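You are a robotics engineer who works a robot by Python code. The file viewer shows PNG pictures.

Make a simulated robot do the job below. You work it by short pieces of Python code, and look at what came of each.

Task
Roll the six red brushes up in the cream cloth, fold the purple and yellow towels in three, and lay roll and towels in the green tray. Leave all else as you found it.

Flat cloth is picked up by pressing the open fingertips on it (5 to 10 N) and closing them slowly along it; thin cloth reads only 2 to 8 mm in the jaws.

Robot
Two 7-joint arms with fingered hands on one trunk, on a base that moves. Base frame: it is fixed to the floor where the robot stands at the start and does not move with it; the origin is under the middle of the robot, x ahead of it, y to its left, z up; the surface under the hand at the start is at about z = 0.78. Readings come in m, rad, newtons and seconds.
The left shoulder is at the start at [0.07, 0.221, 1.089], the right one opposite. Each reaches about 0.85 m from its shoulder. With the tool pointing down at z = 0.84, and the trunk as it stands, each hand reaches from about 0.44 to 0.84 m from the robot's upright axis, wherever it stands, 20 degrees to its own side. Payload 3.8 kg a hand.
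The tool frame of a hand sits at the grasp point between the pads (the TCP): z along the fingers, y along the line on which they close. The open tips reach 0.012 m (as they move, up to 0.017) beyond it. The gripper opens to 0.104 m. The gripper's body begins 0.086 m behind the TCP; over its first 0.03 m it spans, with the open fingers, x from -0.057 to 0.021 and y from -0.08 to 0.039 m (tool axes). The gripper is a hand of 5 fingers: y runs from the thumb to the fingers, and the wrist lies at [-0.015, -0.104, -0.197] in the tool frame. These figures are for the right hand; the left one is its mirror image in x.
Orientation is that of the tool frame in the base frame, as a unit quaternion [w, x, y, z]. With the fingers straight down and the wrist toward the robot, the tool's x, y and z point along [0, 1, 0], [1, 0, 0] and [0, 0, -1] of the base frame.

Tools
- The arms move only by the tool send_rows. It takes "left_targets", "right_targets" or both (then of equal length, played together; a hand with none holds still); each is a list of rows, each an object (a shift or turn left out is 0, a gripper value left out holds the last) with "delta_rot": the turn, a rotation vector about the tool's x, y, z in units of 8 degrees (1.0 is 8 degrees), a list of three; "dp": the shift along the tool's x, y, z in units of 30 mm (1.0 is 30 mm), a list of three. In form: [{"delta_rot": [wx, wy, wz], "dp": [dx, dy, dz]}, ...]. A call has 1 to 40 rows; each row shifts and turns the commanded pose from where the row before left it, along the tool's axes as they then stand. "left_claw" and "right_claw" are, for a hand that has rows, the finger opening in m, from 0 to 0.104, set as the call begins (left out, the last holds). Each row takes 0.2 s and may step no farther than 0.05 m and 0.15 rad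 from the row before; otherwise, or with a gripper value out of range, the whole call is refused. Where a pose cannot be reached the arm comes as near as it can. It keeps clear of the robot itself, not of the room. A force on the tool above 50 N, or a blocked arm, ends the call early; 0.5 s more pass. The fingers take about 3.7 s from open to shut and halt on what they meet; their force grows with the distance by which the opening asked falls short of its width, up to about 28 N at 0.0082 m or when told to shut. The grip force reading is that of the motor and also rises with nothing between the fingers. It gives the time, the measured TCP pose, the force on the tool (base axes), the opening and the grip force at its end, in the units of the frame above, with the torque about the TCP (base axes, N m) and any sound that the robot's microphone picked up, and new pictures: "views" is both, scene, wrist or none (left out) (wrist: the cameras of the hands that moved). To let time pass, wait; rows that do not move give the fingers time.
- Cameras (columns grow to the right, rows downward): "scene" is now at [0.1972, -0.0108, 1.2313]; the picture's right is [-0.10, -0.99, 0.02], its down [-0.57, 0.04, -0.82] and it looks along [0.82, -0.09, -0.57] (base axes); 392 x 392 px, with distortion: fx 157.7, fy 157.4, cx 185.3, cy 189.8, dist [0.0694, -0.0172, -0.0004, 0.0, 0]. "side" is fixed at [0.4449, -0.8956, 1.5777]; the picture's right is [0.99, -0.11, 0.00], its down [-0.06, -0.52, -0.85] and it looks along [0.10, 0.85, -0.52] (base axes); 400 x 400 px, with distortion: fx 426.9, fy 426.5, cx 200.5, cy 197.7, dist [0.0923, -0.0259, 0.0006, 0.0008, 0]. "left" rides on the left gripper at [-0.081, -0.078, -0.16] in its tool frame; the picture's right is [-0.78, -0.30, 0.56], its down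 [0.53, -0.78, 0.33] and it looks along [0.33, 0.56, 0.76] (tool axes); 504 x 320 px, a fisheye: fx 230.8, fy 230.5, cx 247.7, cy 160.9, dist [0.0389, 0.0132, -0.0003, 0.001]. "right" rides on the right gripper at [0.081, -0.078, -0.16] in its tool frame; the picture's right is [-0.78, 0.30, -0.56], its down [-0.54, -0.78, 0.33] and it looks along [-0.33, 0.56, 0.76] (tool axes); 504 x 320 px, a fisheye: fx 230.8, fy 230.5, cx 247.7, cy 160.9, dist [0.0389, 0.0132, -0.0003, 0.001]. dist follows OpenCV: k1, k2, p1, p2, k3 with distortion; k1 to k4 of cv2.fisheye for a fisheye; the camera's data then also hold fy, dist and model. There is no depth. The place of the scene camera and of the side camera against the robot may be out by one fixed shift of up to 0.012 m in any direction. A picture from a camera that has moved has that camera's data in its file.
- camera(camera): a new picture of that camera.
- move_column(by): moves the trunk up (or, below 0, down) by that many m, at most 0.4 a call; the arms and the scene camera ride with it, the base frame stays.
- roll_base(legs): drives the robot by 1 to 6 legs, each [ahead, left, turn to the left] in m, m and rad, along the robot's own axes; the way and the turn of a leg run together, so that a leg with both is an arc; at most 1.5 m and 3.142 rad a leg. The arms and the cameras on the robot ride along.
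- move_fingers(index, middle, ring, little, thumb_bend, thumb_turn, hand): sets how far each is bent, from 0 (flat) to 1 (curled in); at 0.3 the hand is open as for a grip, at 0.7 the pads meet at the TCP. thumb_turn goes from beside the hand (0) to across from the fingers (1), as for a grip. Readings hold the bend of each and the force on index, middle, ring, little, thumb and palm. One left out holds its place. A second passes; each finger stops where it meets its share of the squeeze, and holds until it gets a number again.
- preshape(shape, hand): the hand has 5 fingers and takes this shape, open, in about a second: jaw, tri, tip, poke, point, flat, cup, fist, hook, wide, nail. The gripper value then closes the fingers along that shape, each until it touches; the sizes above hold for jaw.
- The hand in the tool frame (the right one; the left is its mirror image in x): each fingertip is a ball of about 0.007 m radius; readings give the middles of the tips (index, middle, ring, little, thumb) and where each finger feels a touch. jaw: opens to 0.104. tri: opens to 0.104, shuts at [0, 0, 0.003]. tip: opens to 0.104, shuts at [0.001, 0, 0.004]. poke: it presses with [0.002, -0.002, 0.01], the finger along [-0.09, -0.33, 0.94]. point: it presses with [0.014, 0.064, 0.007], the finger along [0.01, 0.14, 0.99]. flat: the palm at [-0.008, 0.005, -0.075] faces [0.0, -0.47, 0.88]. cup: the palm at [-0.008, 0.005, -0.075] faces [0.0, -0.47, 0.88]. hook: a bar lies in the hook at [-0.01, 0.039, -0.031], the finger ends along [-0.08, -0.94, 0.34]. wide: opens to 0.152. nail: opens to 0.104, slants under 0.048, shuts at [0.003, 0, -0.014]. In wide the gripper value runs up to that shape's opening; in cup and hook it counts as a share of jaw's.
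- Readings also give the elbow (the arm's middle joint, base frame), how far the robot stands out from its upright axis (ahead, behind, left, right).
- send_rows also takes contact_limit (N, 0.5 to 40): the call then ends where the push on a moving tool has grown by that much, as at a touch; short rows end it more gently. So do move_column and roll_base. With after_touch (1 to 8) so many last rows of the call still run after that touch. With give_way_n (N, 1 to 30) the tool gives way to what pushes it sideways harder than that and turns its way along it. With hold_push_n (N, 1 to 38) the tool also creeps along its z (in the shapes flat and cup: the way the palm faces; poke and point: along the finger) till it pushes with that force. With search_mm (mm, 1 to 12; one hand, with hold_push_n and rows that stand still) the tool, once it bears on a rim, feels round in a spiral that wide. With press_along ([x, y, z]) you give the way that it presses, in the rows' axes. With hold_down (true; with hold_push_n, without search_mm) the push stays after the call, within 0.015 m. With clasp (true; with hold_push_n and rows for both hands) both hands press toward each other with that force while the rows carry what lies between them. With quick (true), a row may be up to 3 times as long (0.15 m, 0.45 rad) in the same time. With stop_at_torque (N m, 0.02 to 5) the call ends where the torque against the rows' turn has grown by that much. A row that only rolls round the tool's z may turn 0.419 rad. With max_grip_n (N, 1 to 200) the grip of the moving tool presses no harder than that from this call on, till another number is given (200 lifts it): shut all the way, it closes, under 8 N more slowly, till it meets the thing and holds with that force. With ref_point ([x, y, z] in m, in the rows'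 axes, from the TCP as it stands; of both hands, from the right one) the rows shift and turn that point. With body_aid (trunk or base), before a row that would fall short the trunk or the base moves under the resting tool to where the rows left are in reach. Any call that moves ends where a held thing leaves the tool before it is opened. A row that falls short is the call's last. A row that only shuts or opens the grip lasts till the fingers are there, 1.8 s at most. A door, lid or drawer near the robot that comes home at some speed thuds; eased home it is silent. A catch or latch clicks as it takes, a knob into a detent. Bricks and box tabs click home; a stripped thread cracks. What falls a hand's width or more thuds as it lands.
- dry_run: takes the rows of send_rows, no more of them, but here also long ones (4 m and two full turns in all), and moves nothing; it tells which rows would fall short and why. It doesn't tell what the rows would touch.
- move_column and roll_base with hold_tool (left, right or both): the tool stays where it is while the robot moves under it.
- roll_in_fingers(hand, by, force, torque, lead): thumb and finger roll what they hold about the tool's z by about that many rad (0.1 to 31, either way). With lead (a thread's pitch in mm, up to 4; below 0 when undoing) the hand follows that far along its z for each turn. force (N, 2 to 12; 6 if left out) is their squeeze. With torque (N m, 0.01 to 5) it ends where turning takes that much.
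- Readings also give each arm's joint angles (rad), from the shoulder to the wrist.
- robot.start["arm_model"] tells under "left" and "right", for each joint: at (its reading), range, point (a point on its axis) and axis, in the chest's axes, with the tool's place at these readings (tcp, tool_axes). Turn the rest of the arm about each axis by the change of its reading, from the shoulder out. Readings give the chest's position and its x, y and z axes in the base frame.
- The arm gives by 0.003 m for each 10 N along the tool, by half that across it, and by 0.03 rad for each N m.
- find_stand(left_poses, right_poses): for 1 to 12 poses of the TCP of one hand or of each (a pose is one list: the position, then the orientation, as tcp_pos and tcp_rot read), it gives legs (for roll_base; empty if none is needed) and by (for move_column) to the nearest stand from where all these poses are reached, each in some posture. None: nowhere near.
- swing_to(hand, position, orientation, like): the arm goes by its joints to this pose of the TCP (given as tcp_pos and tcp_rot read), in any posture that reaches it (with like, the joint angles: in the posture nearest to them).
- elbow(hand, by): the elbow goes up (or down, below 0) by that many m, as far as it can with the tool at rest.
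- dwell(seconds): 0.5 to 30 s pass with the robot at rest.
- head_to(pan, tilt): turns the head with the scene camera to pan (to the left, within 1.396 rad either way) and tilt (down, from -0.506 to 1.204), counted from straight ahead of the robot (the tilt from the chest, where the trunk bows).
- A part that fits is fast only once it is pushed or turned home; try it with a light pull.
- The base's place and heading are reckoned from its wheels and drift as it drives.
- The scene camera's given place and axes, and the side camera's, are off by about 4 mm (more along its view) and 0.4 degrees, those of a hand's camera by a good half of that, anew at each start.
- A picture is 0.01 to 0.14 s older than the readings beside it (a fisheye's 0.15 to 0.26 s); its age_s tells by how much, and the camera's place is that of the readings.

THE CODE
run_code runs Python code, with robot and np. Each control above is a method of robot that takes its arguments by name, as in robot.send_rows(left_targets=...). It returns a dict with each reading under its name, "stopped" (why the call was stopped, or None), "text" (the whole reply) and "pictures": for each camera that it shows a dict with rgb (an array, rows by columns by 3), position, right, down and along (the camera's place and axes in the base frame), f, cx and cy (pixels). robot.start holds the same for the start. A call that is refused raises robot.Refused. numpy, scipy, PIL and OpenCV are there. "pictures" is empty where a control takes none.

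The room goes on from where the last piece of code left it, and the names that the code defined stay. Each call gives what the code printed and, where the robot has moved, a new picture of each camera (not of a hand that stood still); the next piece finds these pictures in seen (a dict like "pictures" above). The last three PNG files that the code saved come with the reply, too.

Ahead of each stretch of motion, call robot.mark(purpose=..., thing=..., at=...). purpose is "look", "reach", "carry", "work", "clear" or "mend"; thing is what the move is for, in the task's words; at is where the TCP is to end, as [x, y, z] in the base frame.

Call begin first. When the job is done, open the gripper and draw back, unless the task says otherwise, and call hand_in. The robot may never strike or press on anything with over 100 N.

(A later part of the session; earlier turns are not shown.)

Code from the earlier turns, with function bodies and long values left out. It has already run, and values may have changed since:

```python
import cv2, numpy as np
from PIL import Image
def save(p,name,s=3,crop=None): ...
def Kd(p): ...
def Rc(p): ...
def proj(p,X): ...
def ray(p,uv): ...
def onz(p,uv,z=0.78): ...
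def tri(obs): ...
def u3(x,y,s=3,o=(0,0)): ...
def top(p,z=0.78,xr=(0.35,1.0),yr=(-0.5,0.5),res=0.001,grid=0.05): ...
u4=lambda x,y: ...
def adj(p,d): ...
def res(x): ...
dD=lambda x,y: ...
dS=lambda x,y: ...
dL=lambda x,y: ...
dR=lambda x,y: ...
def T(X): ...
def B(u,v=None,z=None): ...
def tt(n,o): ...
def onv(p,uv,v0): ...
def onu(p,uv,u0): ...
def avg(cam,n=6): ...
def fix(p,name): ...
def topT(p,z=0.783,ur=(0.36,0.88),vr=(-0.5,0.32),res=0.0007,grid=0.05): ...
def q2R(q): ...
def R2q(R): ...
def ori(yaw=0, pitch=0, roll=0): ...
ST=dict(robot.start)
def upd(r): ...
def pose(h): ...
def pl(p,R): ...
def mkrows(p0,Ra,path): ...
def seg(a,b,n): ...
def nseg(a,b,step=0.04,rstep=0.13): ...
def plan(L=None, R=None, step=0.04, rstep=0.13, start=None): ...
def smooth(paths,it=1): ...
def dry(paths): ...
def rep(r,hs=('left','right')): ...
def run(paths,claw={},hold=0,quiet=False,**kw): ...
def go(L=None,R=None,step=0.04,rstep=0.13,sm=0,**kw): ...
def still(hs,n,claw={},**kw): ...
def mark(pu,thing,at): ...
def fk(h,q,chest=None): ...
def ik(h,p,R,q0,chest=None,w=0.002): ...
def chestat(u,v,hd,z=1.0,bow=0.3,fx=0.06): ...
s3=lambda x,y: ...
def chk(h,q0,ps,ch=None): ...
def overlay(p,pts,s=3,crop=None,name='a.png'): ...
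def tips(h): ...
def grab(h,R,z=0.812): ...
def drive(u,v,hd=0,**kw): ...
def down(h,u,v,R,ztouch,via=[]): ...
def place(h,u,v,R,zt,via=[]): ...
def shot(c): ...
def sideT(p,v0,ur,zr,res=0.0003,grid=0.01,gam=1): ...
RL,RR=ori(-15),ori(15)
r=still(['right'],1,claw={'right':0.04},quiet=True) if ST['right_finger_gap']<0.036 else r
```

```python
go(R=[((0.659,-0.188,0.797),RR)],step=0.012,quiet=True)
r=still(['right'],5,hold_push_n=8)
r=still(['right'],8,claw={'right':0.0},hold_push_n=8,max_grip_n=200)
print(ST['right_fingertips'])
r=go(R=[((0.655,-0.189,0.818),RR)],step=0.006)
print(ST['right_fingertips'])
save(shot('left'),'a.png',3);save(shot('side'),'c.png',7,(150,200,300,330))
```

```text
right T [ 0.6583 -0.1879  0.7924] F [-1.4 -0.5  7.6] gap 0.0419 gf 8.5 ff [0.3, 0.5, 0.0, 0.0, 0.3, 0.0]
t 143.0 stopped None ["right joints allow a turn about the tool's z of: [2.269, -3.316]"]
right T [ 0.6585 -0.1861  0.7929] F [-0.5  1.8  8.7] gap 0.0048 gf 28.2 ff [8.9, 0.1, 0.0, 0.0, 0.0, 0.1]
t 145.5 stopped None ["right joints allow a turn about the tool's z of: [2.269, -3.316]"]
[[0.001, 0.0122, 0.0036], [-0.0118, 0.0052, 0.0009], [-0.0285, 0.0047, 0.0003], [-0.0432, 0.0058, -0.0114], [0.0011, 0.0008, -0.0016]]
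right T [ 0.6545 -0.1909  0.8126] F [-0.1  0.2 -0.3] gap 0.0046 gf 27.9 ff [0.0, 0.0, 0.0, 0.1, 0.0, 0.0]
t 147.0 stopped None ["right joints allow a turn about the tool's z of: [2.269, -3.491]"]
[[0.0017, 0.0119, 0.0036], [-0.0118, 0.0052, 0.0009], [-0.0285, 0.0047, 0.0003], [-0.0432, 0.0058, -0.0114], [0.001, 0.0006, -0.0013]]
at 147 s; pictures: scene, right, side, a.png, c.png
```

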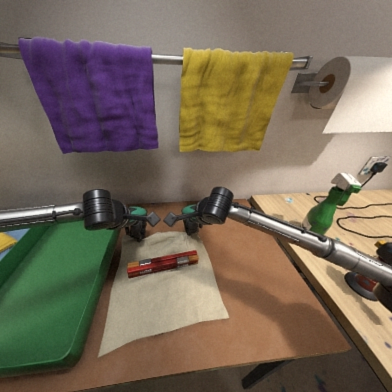

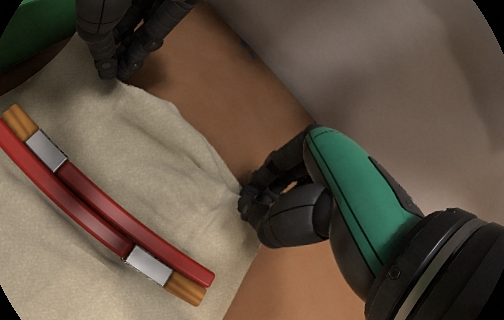

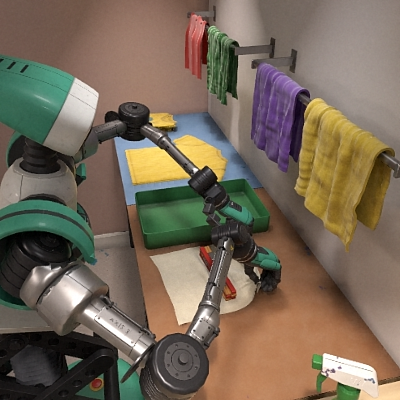

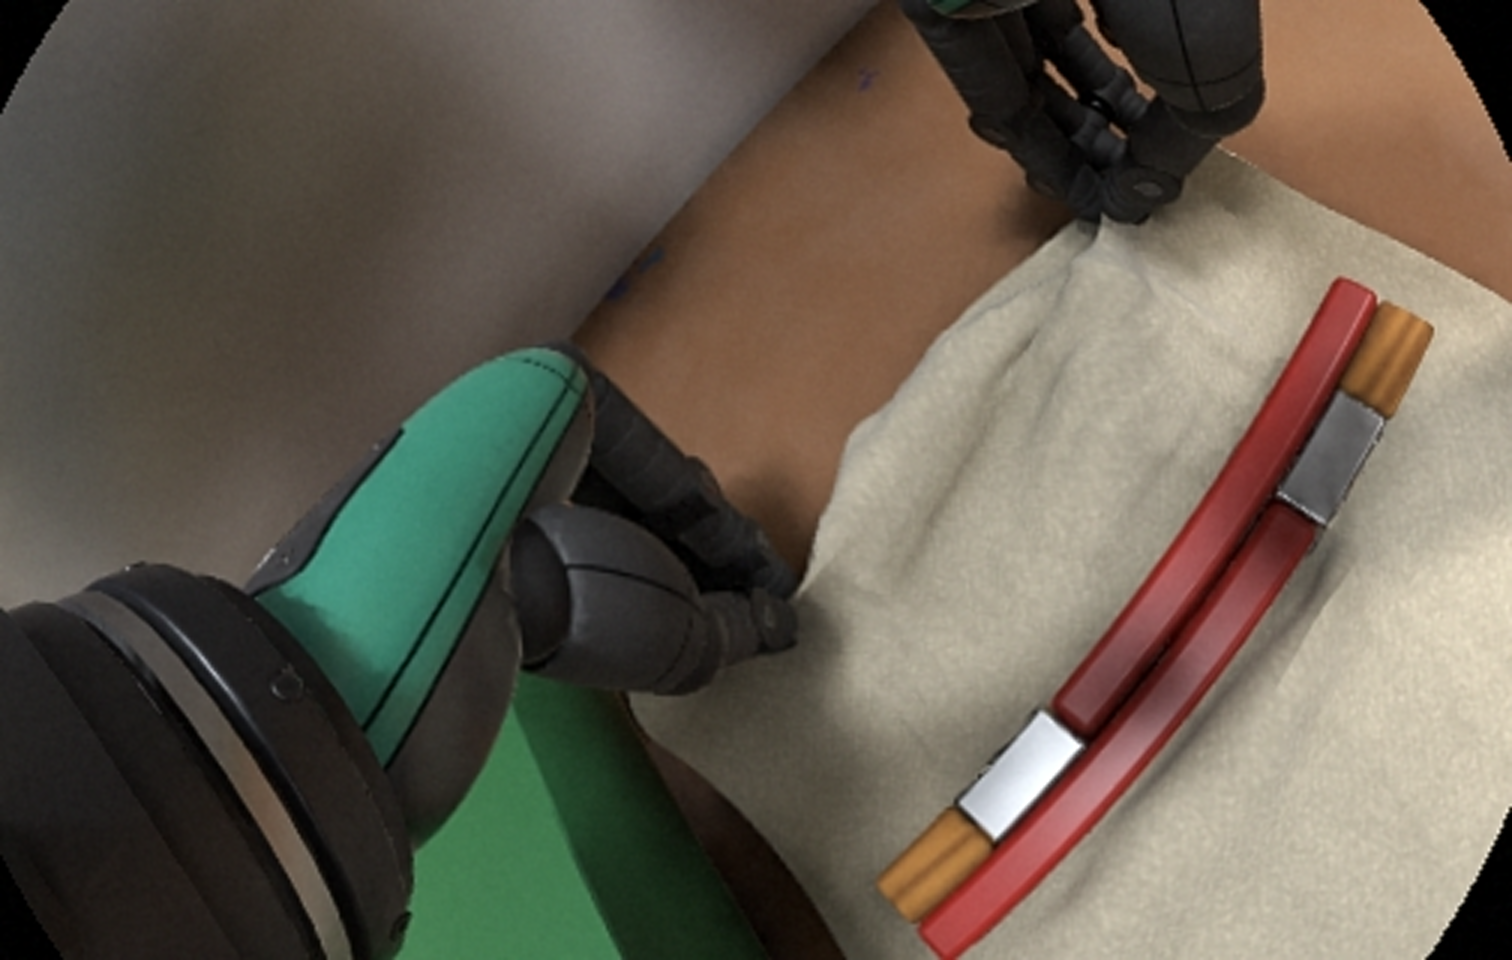

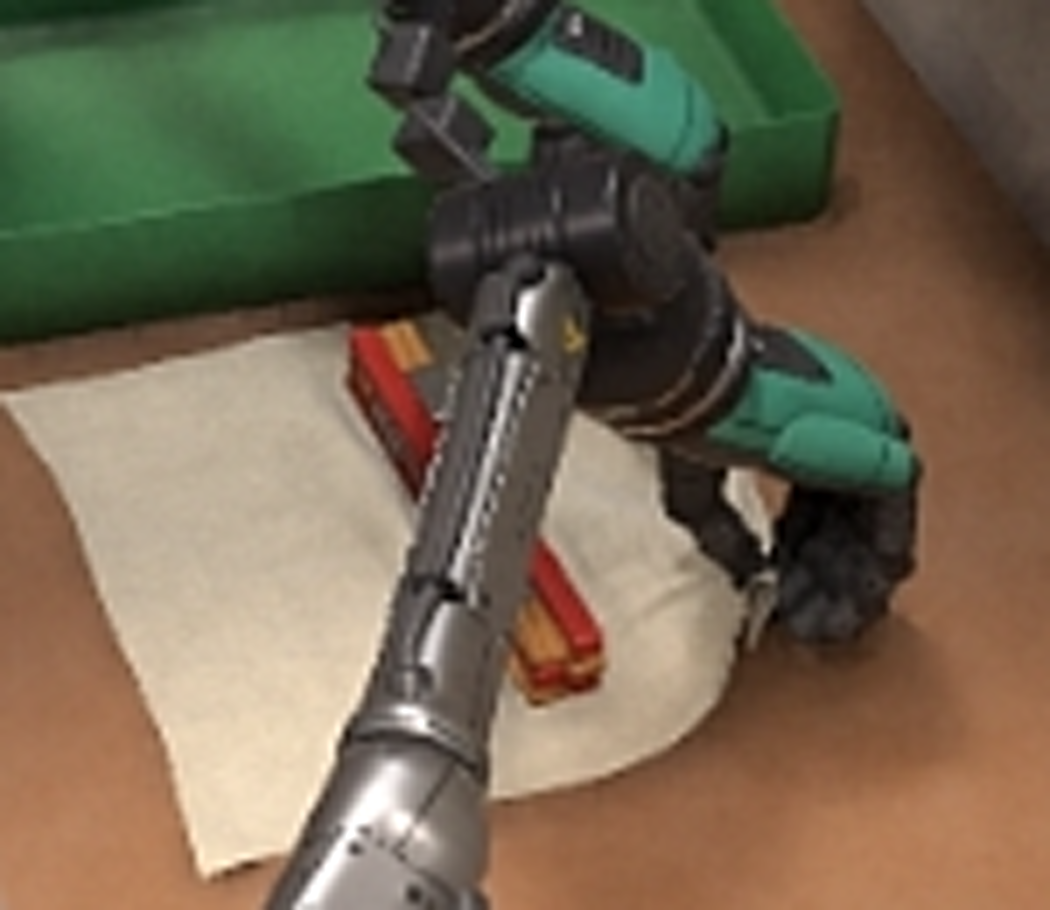

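```python
a=topT(shot('right'),0.807,(0.5,0.72),(-0.26,0.04),0.0003,0.01);b=topT(shot('left'),0.811,(0.5,0.72),(-0.26,0.04),0.0003,0.01)
Image.fromarray(np.vstack([a,b])).save('a.png')
Image.fromarray(topT(shot('scene'),0.785,(0.38,0.72),(-0.3,0.08),0.0004,0.02)).save('b.png')
```

```text
at 147 s; pictures: a.png, b.png
```

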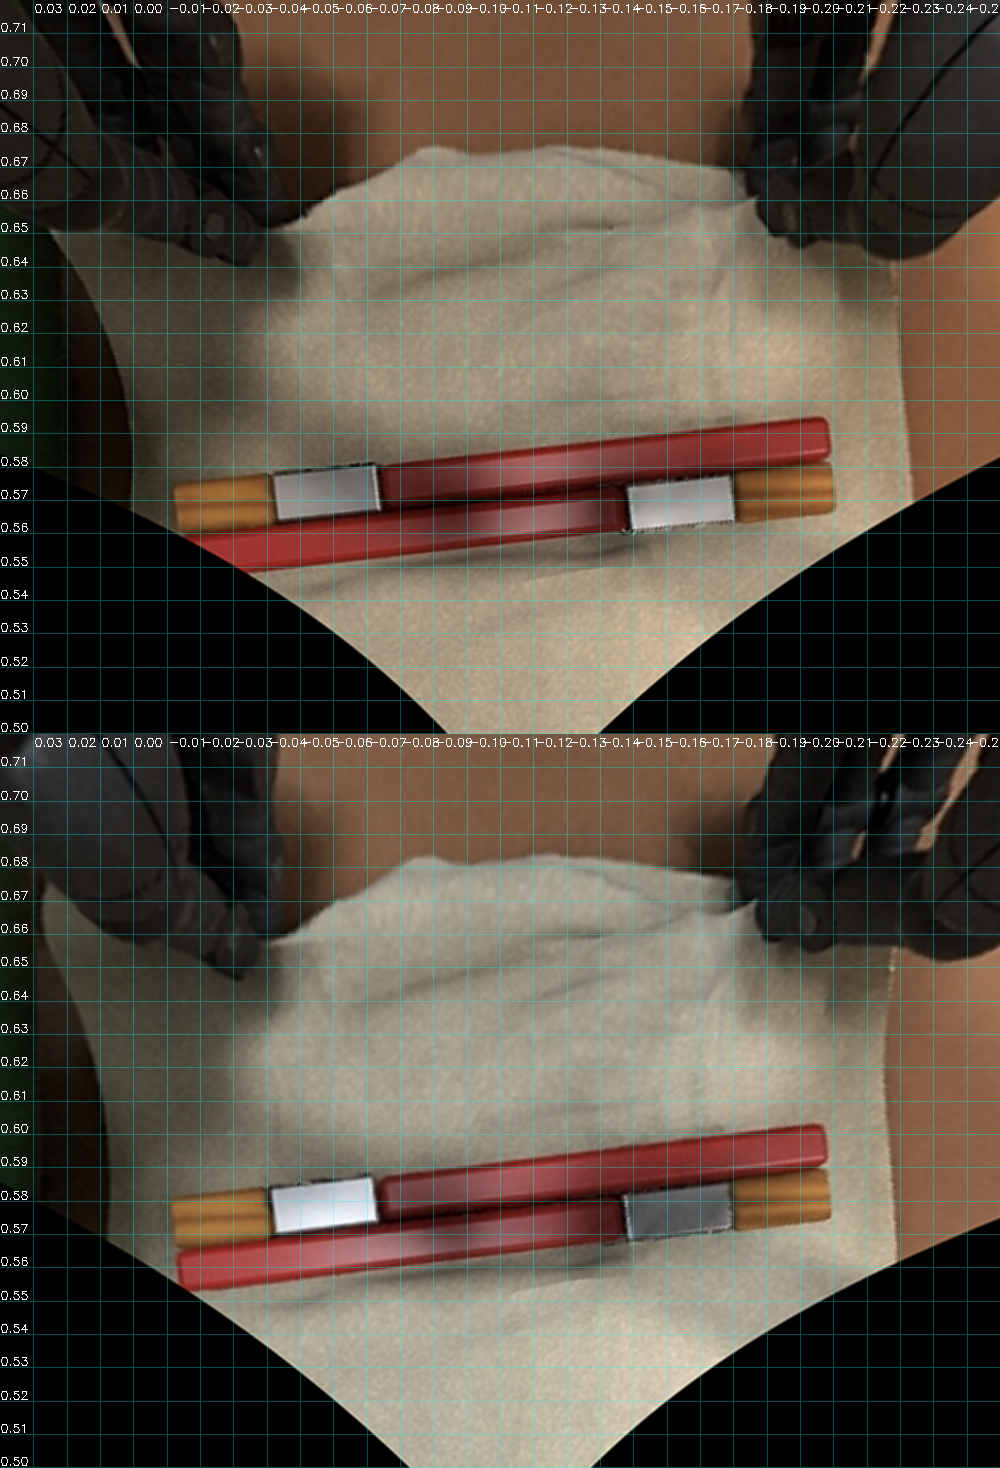

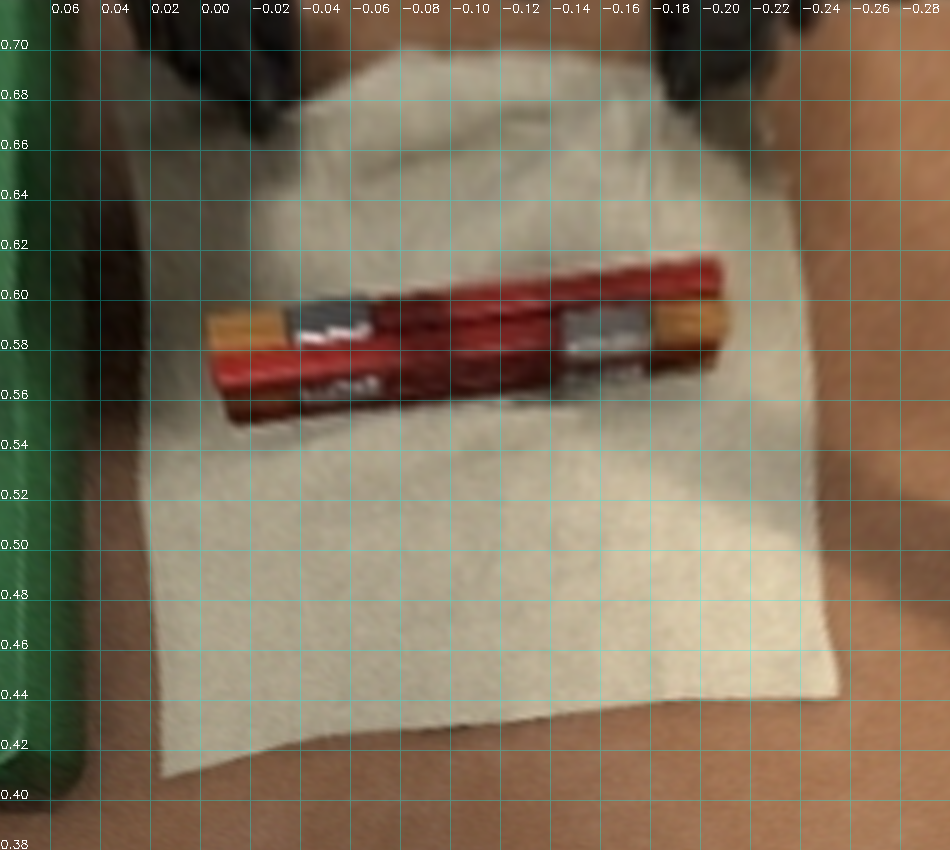

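```python
def pinchpose(h,pt,R):
    off={'left':np.array([0,-0.003,0.004]),'right':np.array([0,0.006,0.001])}[h]
    return (T(B(pt)-R.apply(off)),R)
def arc(c,Rr,a,v0,u0): 
    u=c[0]+Rr*np.cos(np.radians(a));return (u,v0+(u-u0)*0.1,c[1]+Rr*np.sin(np.radians(a)))
Ls=[];Rs=[]
for a,pt in [(35,2),(50,5),(65,8),(80,11),(90,13)]:
    Ls.append(pinchpose('left',arc((0.581,0.788),0.080,a,-0.031,0.654),ori(-15,pt)))
    Rs.append(pinchpose('right',arc((0.595,0.784),0.069,a,-0.189,0.661),ori(15,pt)))
for a,pt in [(110,16),(130,19)]:
    Ls.append(pinchpose('left',arc((0.581,0.812),0.056,a,-0.031,0.654),ori(-15,pt)))
    Rs.append(pinchpose('right',arc((0.595,0.808),0.045,a,-0.189,0.661),ori(15,pt)))
mark('work','cream cloth',(0.53,-0.043,0.815))
pa=plan(L=Ls,R=Rs,step=0.012);print(dry(pa));r=run(pa)
save(shot('left'),'a.png',3);save(shot('right'),'b.png',3);save(shot('side'),'c.png',7,(150,200,300,330))
```

```text
left hand would fall short: row 14 (row 14: joint 4 at its end (1 is at the shoulder); short by 0.008 m and 0.017 rad; the last pose is in reach with the trunk moved by 0.05 m; with body_aid the robot looks for a place from which the rows are in reach)
left fingertips at the last pose, as now bent (base frame): [[0.551, 0.022, 0.856], [0.55, 0.038, 0.855], [0.552, 0.055, 0.858], [0.551, 0.069, 0.871], [0.542, 0.029, 0.853]]
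right fingertips at the last pose, as now bent (base frame): [[0.593, -0.12, 0.841], [0.591, -0.136, 0.842], [0.596, -0.152, 0.842], [0.6, -0.166, 0.854], [0.581, -0.125, 0.842]]
left T [ 0.5542 -0.042   0.8623] F [ 0.3 -0.  -0.3] gap 0.0 gf 14.5 ff [0.0, 0.0, 0.0, 0.1, 0.0, 0.1]
right T [ 0.5606 -0.2     0.8407] F [0.4 0.  0.3] gap 0.0 gf 27.9 ff [0.0, 0.1, 0.1, 0.0, 0.1, 0.0]
t 150.3 stopped None ['left hand out of reach, approached as far as the arm can: row 14 (row 14: joint 4 at its end (1 is at the shoulder); short by 0.008 m and 0.017 rad)', "left joints allow a turn about the tool's z of: [1.047, -1.396]", "right joints allow a turn about the tool's z of: [0.873, -4.363]"]
at 150 s; pictures: scene, right, left, side, a.png, b.png, c.png
```

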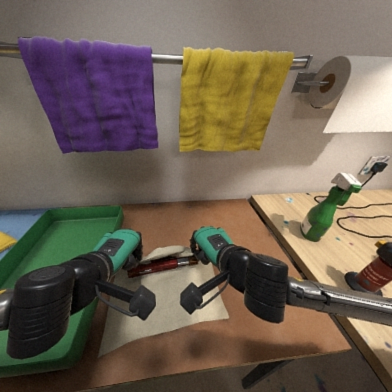

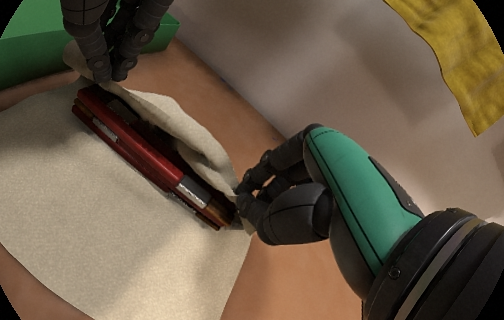

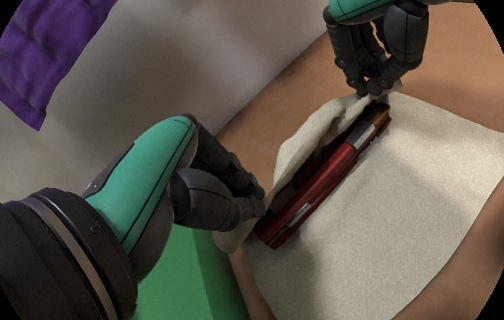

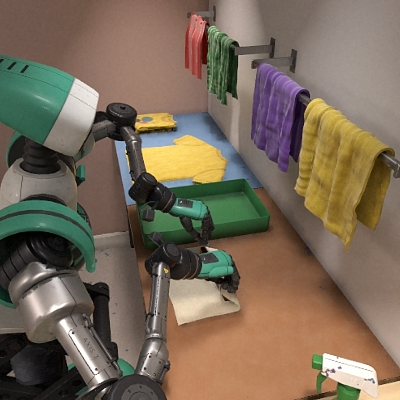

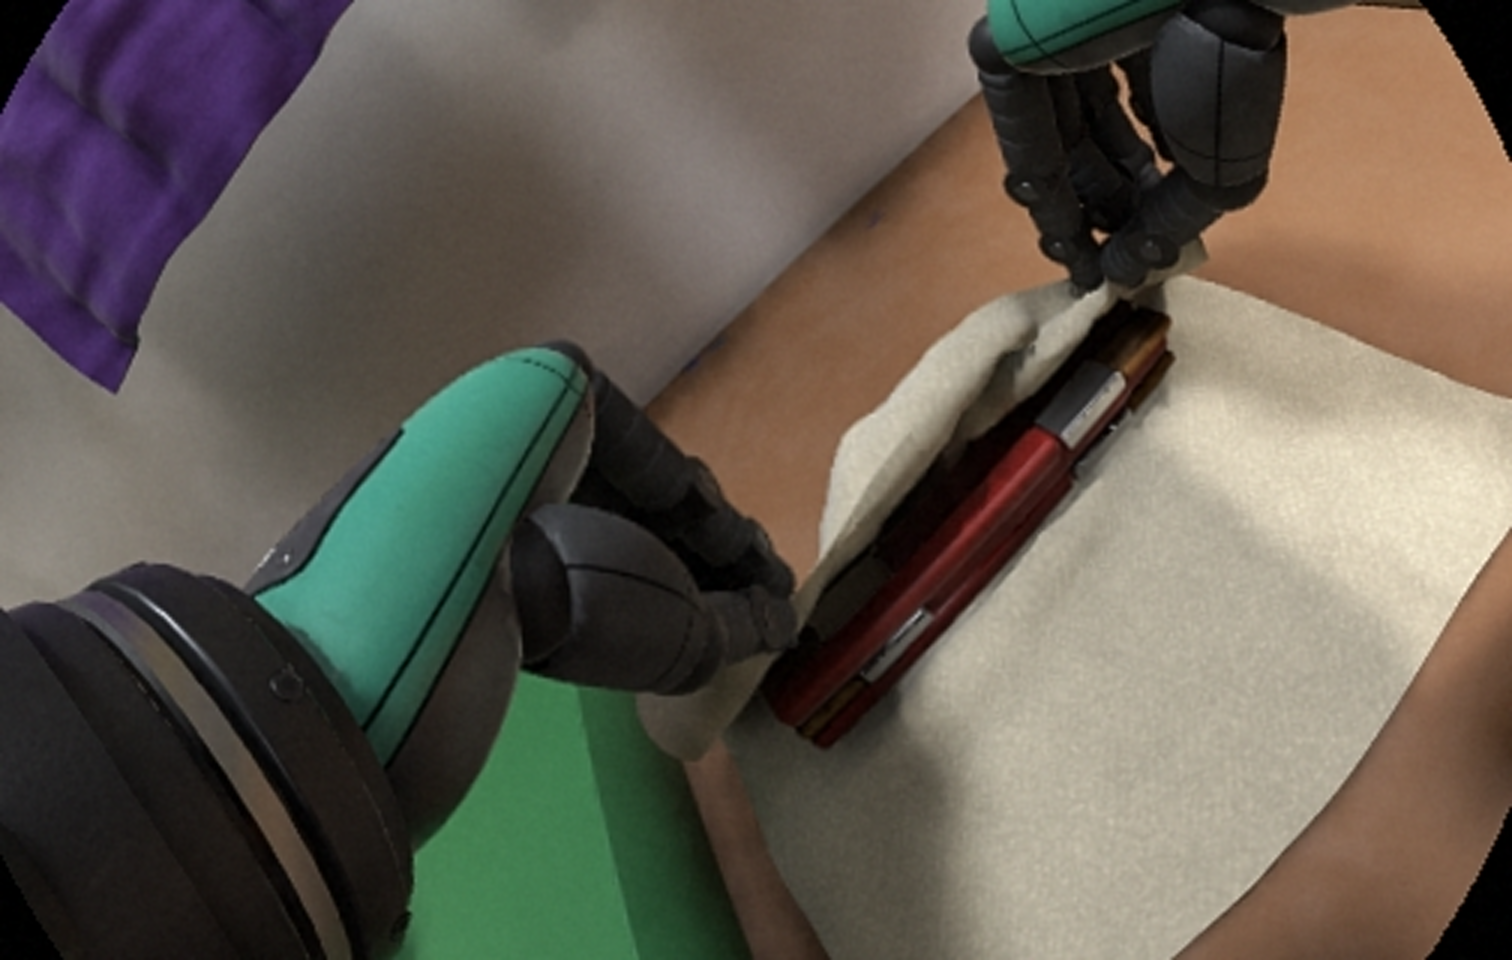

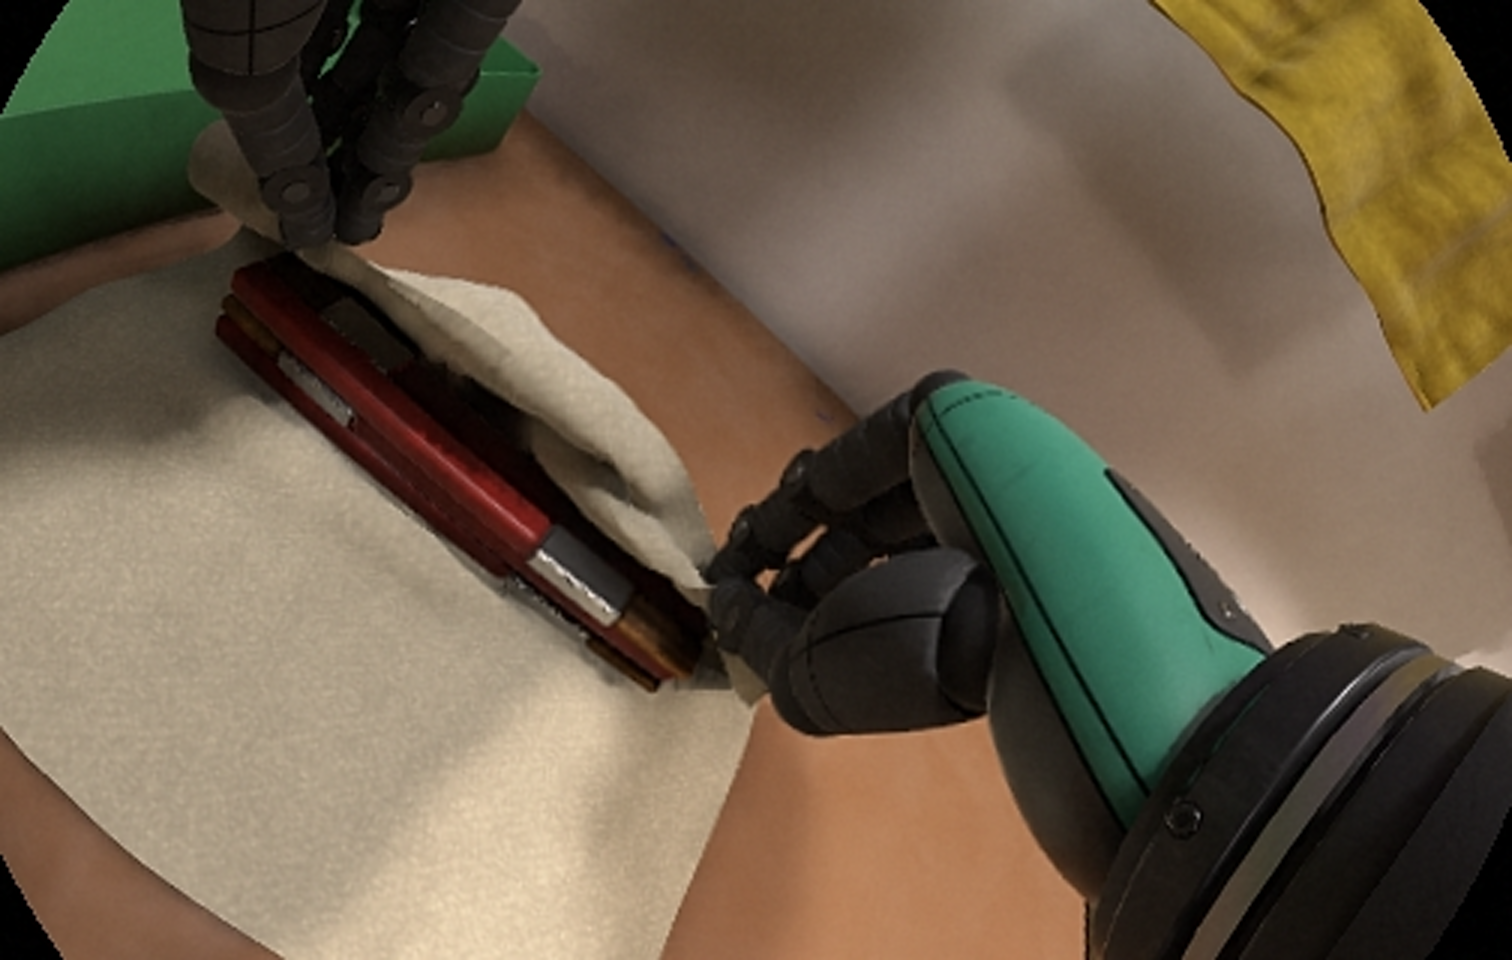

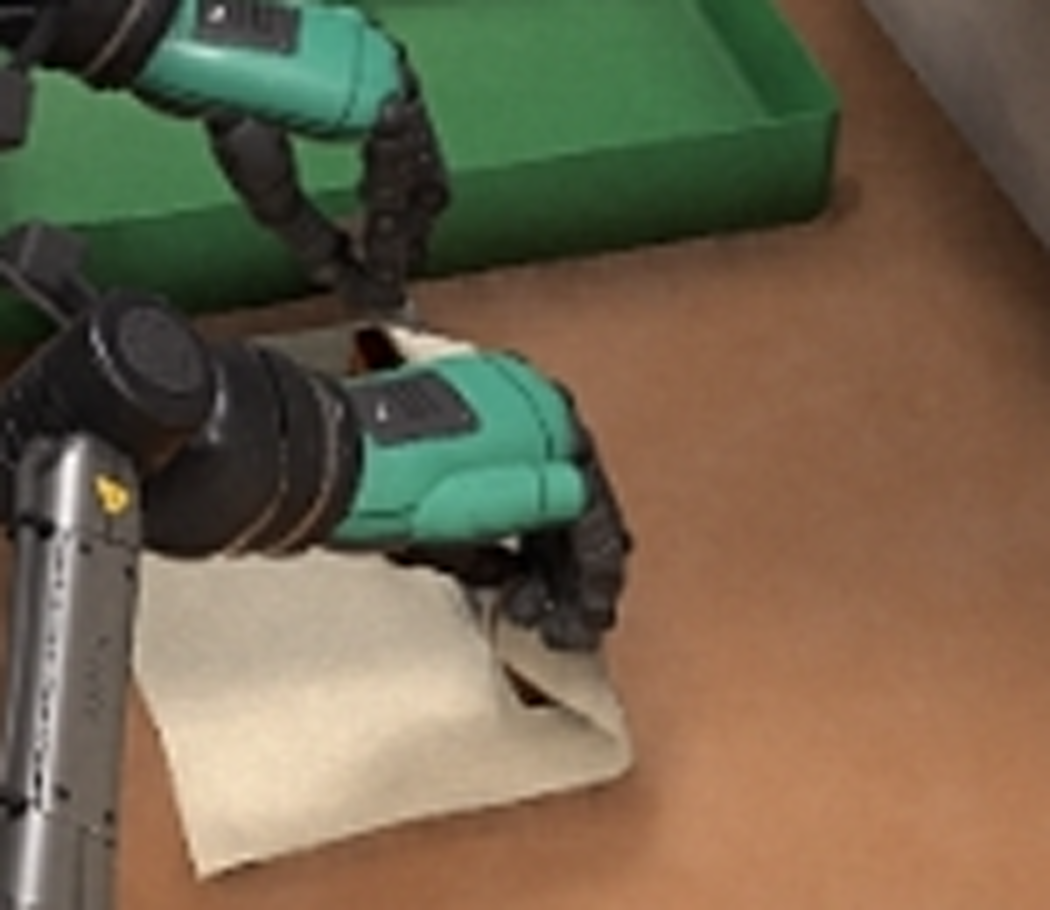

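```python
def gam(p,g=0.6):
    q=dict(p);q['rgb']=(255*(p['rgb']/255.)**g).astype(np.uint8);return q
pr=avg('right',4);plf=avg('left',4);ps=fix(avg('side',4),'side')
overlay(gam(pr),tips('left'),8,(50,20,190,130),'a.png');overlay(gam(plf),tips('left'),8,(195,130,335,270),'b.png');overlay(gam(ps),tips('left'),14,(180,220,250,280),'c.png')
print(ST['left_fingertips'])
```

```text
[[-0.0045, 0.0032, 0.0039], [0.0107, 0.0002, 0.0042], [0.0275, -0.0009, 0.0007], [0.0427, 0.0023, -0.0126], [0.0013, -0.0088, 0.0044]]
at 150 s; pictures: a.png, b.png, c.png
```

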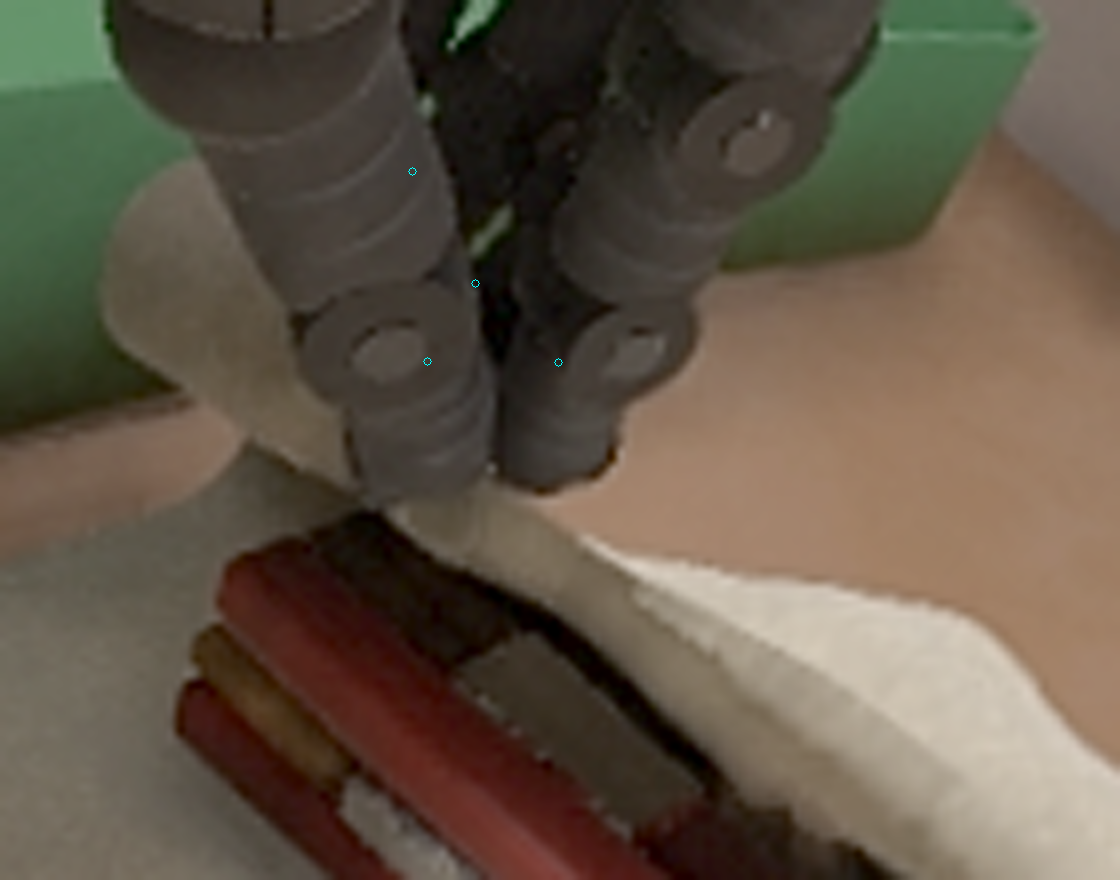

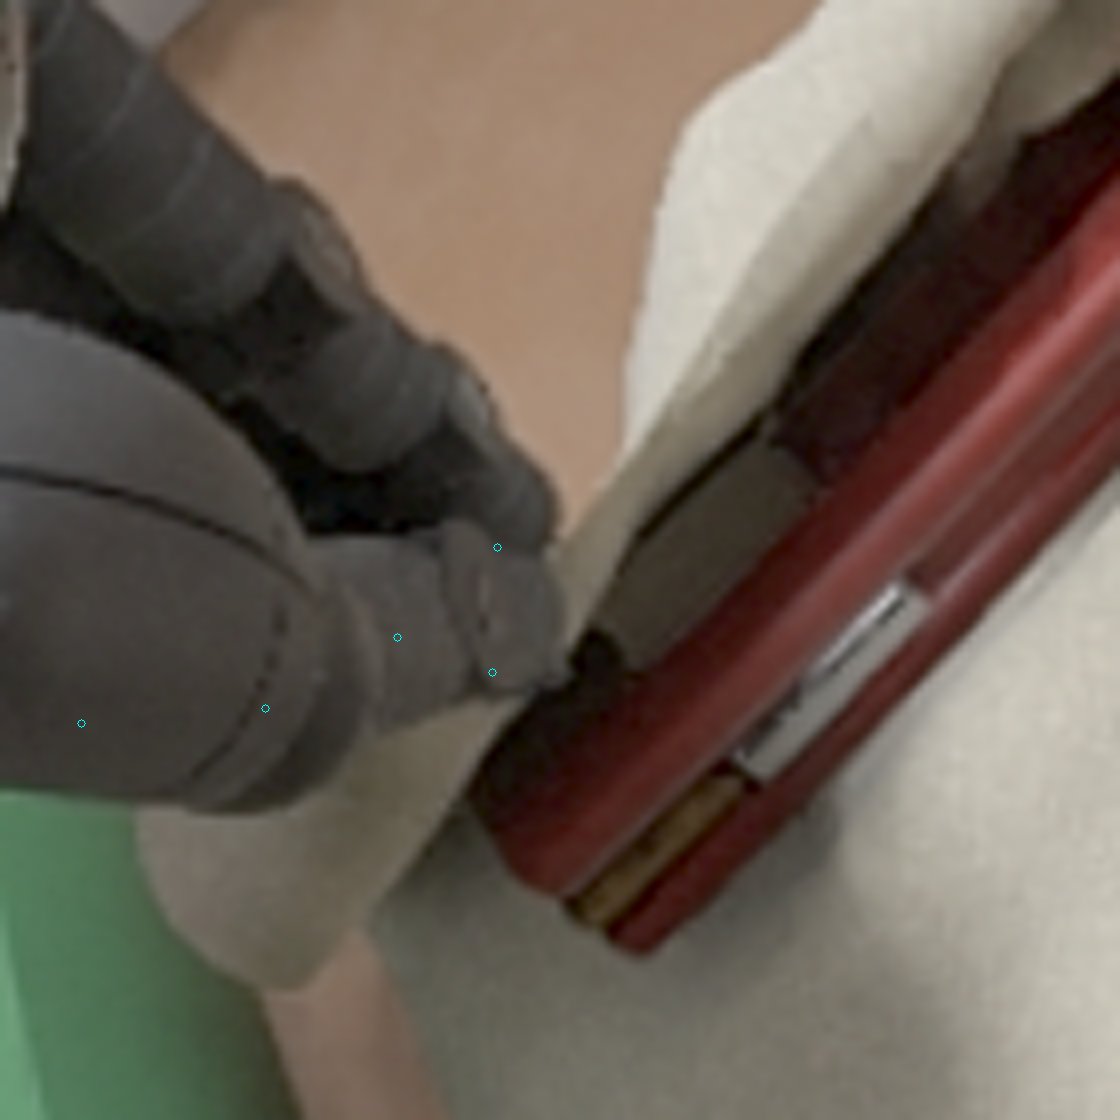

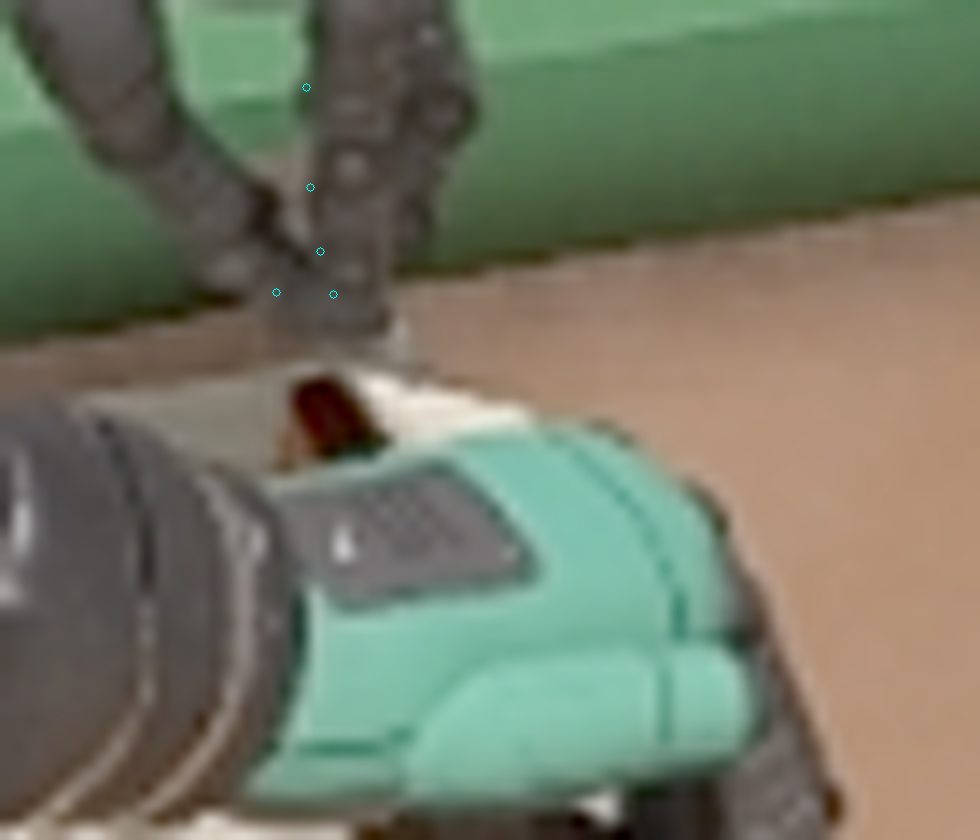

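```python
r=drive(0.03,-0.11,0,hold_tool='both')
Ls=[];Rs=[]
for a,pt in [(135,19),(155,22),(172,25)]:
    Ls.append(pinchpose('left',arc((0.581,0.812),0.058,a,-0.031,0.654),ori(-15,pt)))
    Rs.append(pinchpose('right',arc((0.595,0.810),0.047,a-4,-0.189,0.661),ori(15,pt)))
pa=plan(L=Ls,R=Rs,step=0.01);d=dry(pa);print(d)
if 'every row' in d: r=run(pa)
save(shot('left'),'a.png',3);save(shot('right'),'b.png',3);save(shot('side'),'c.png',7,(150,200,300,330))
```

```text
left T [ 0.5555 -0.0409  0.8625] F [ 0.4  0.  -0.1] gap 0.0 gf 15.3 ff [0.0, 0.0, 0.0, 0.0, 0.1, 0.1]
right T [ 0.5623 -0.1986  0.8413] F [ 0.2 -0.   0.1] gap 0.0 gf 27.7 ff [0.1, 0.0, 0.1, 0.0, 0.0, 0.1]
t 153.1 stopped None []
base [ 0.0285 -0.1113  0.    ] -0.02343600183854564
every row is in reach
left fingertips at the last pose, as now bent (base frame): [[0.53, 0.018, 0.822], [0.53, 0.033, 0.822], [0.53, 0.05, 0.824], [0.528, 0.064, 0.837], [0.52, 0.024, 0.818]]
right fingertips at the last pose, as now bent (base frame): [[0.575, -0.119, 0.818], [0.566, -0.141, 0.816], [0.575, -0.157, 0.818], [0.579, -0.172, 0.83], [0.564, -0.127, 0.819]]
left T [ 0.5247 -0.0447  0.8244] F [ 0.6  0.  -0.1] gap 0.0 gf 15.2 ff [0.1, 0.1, 0.0, 0.0, 0.0, 0.0]
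right T [ 0.5435 -0.202   0.8181] F [ 0.4 -0.2  0.5] gap 0.0 gf 28.2 ff [0.0, 0.0, 0.1, 0.0, 0.0, 0.0]
t 154.9 stopped None ["left joints allow a turn about the tool's z of: [1.047, -1.571]", "right joints allow a turn about the tool's z of: [1.745, -0.873]"]
at 155 s; pictures: scene, right, left, side, a.png, b.png, c.png
```

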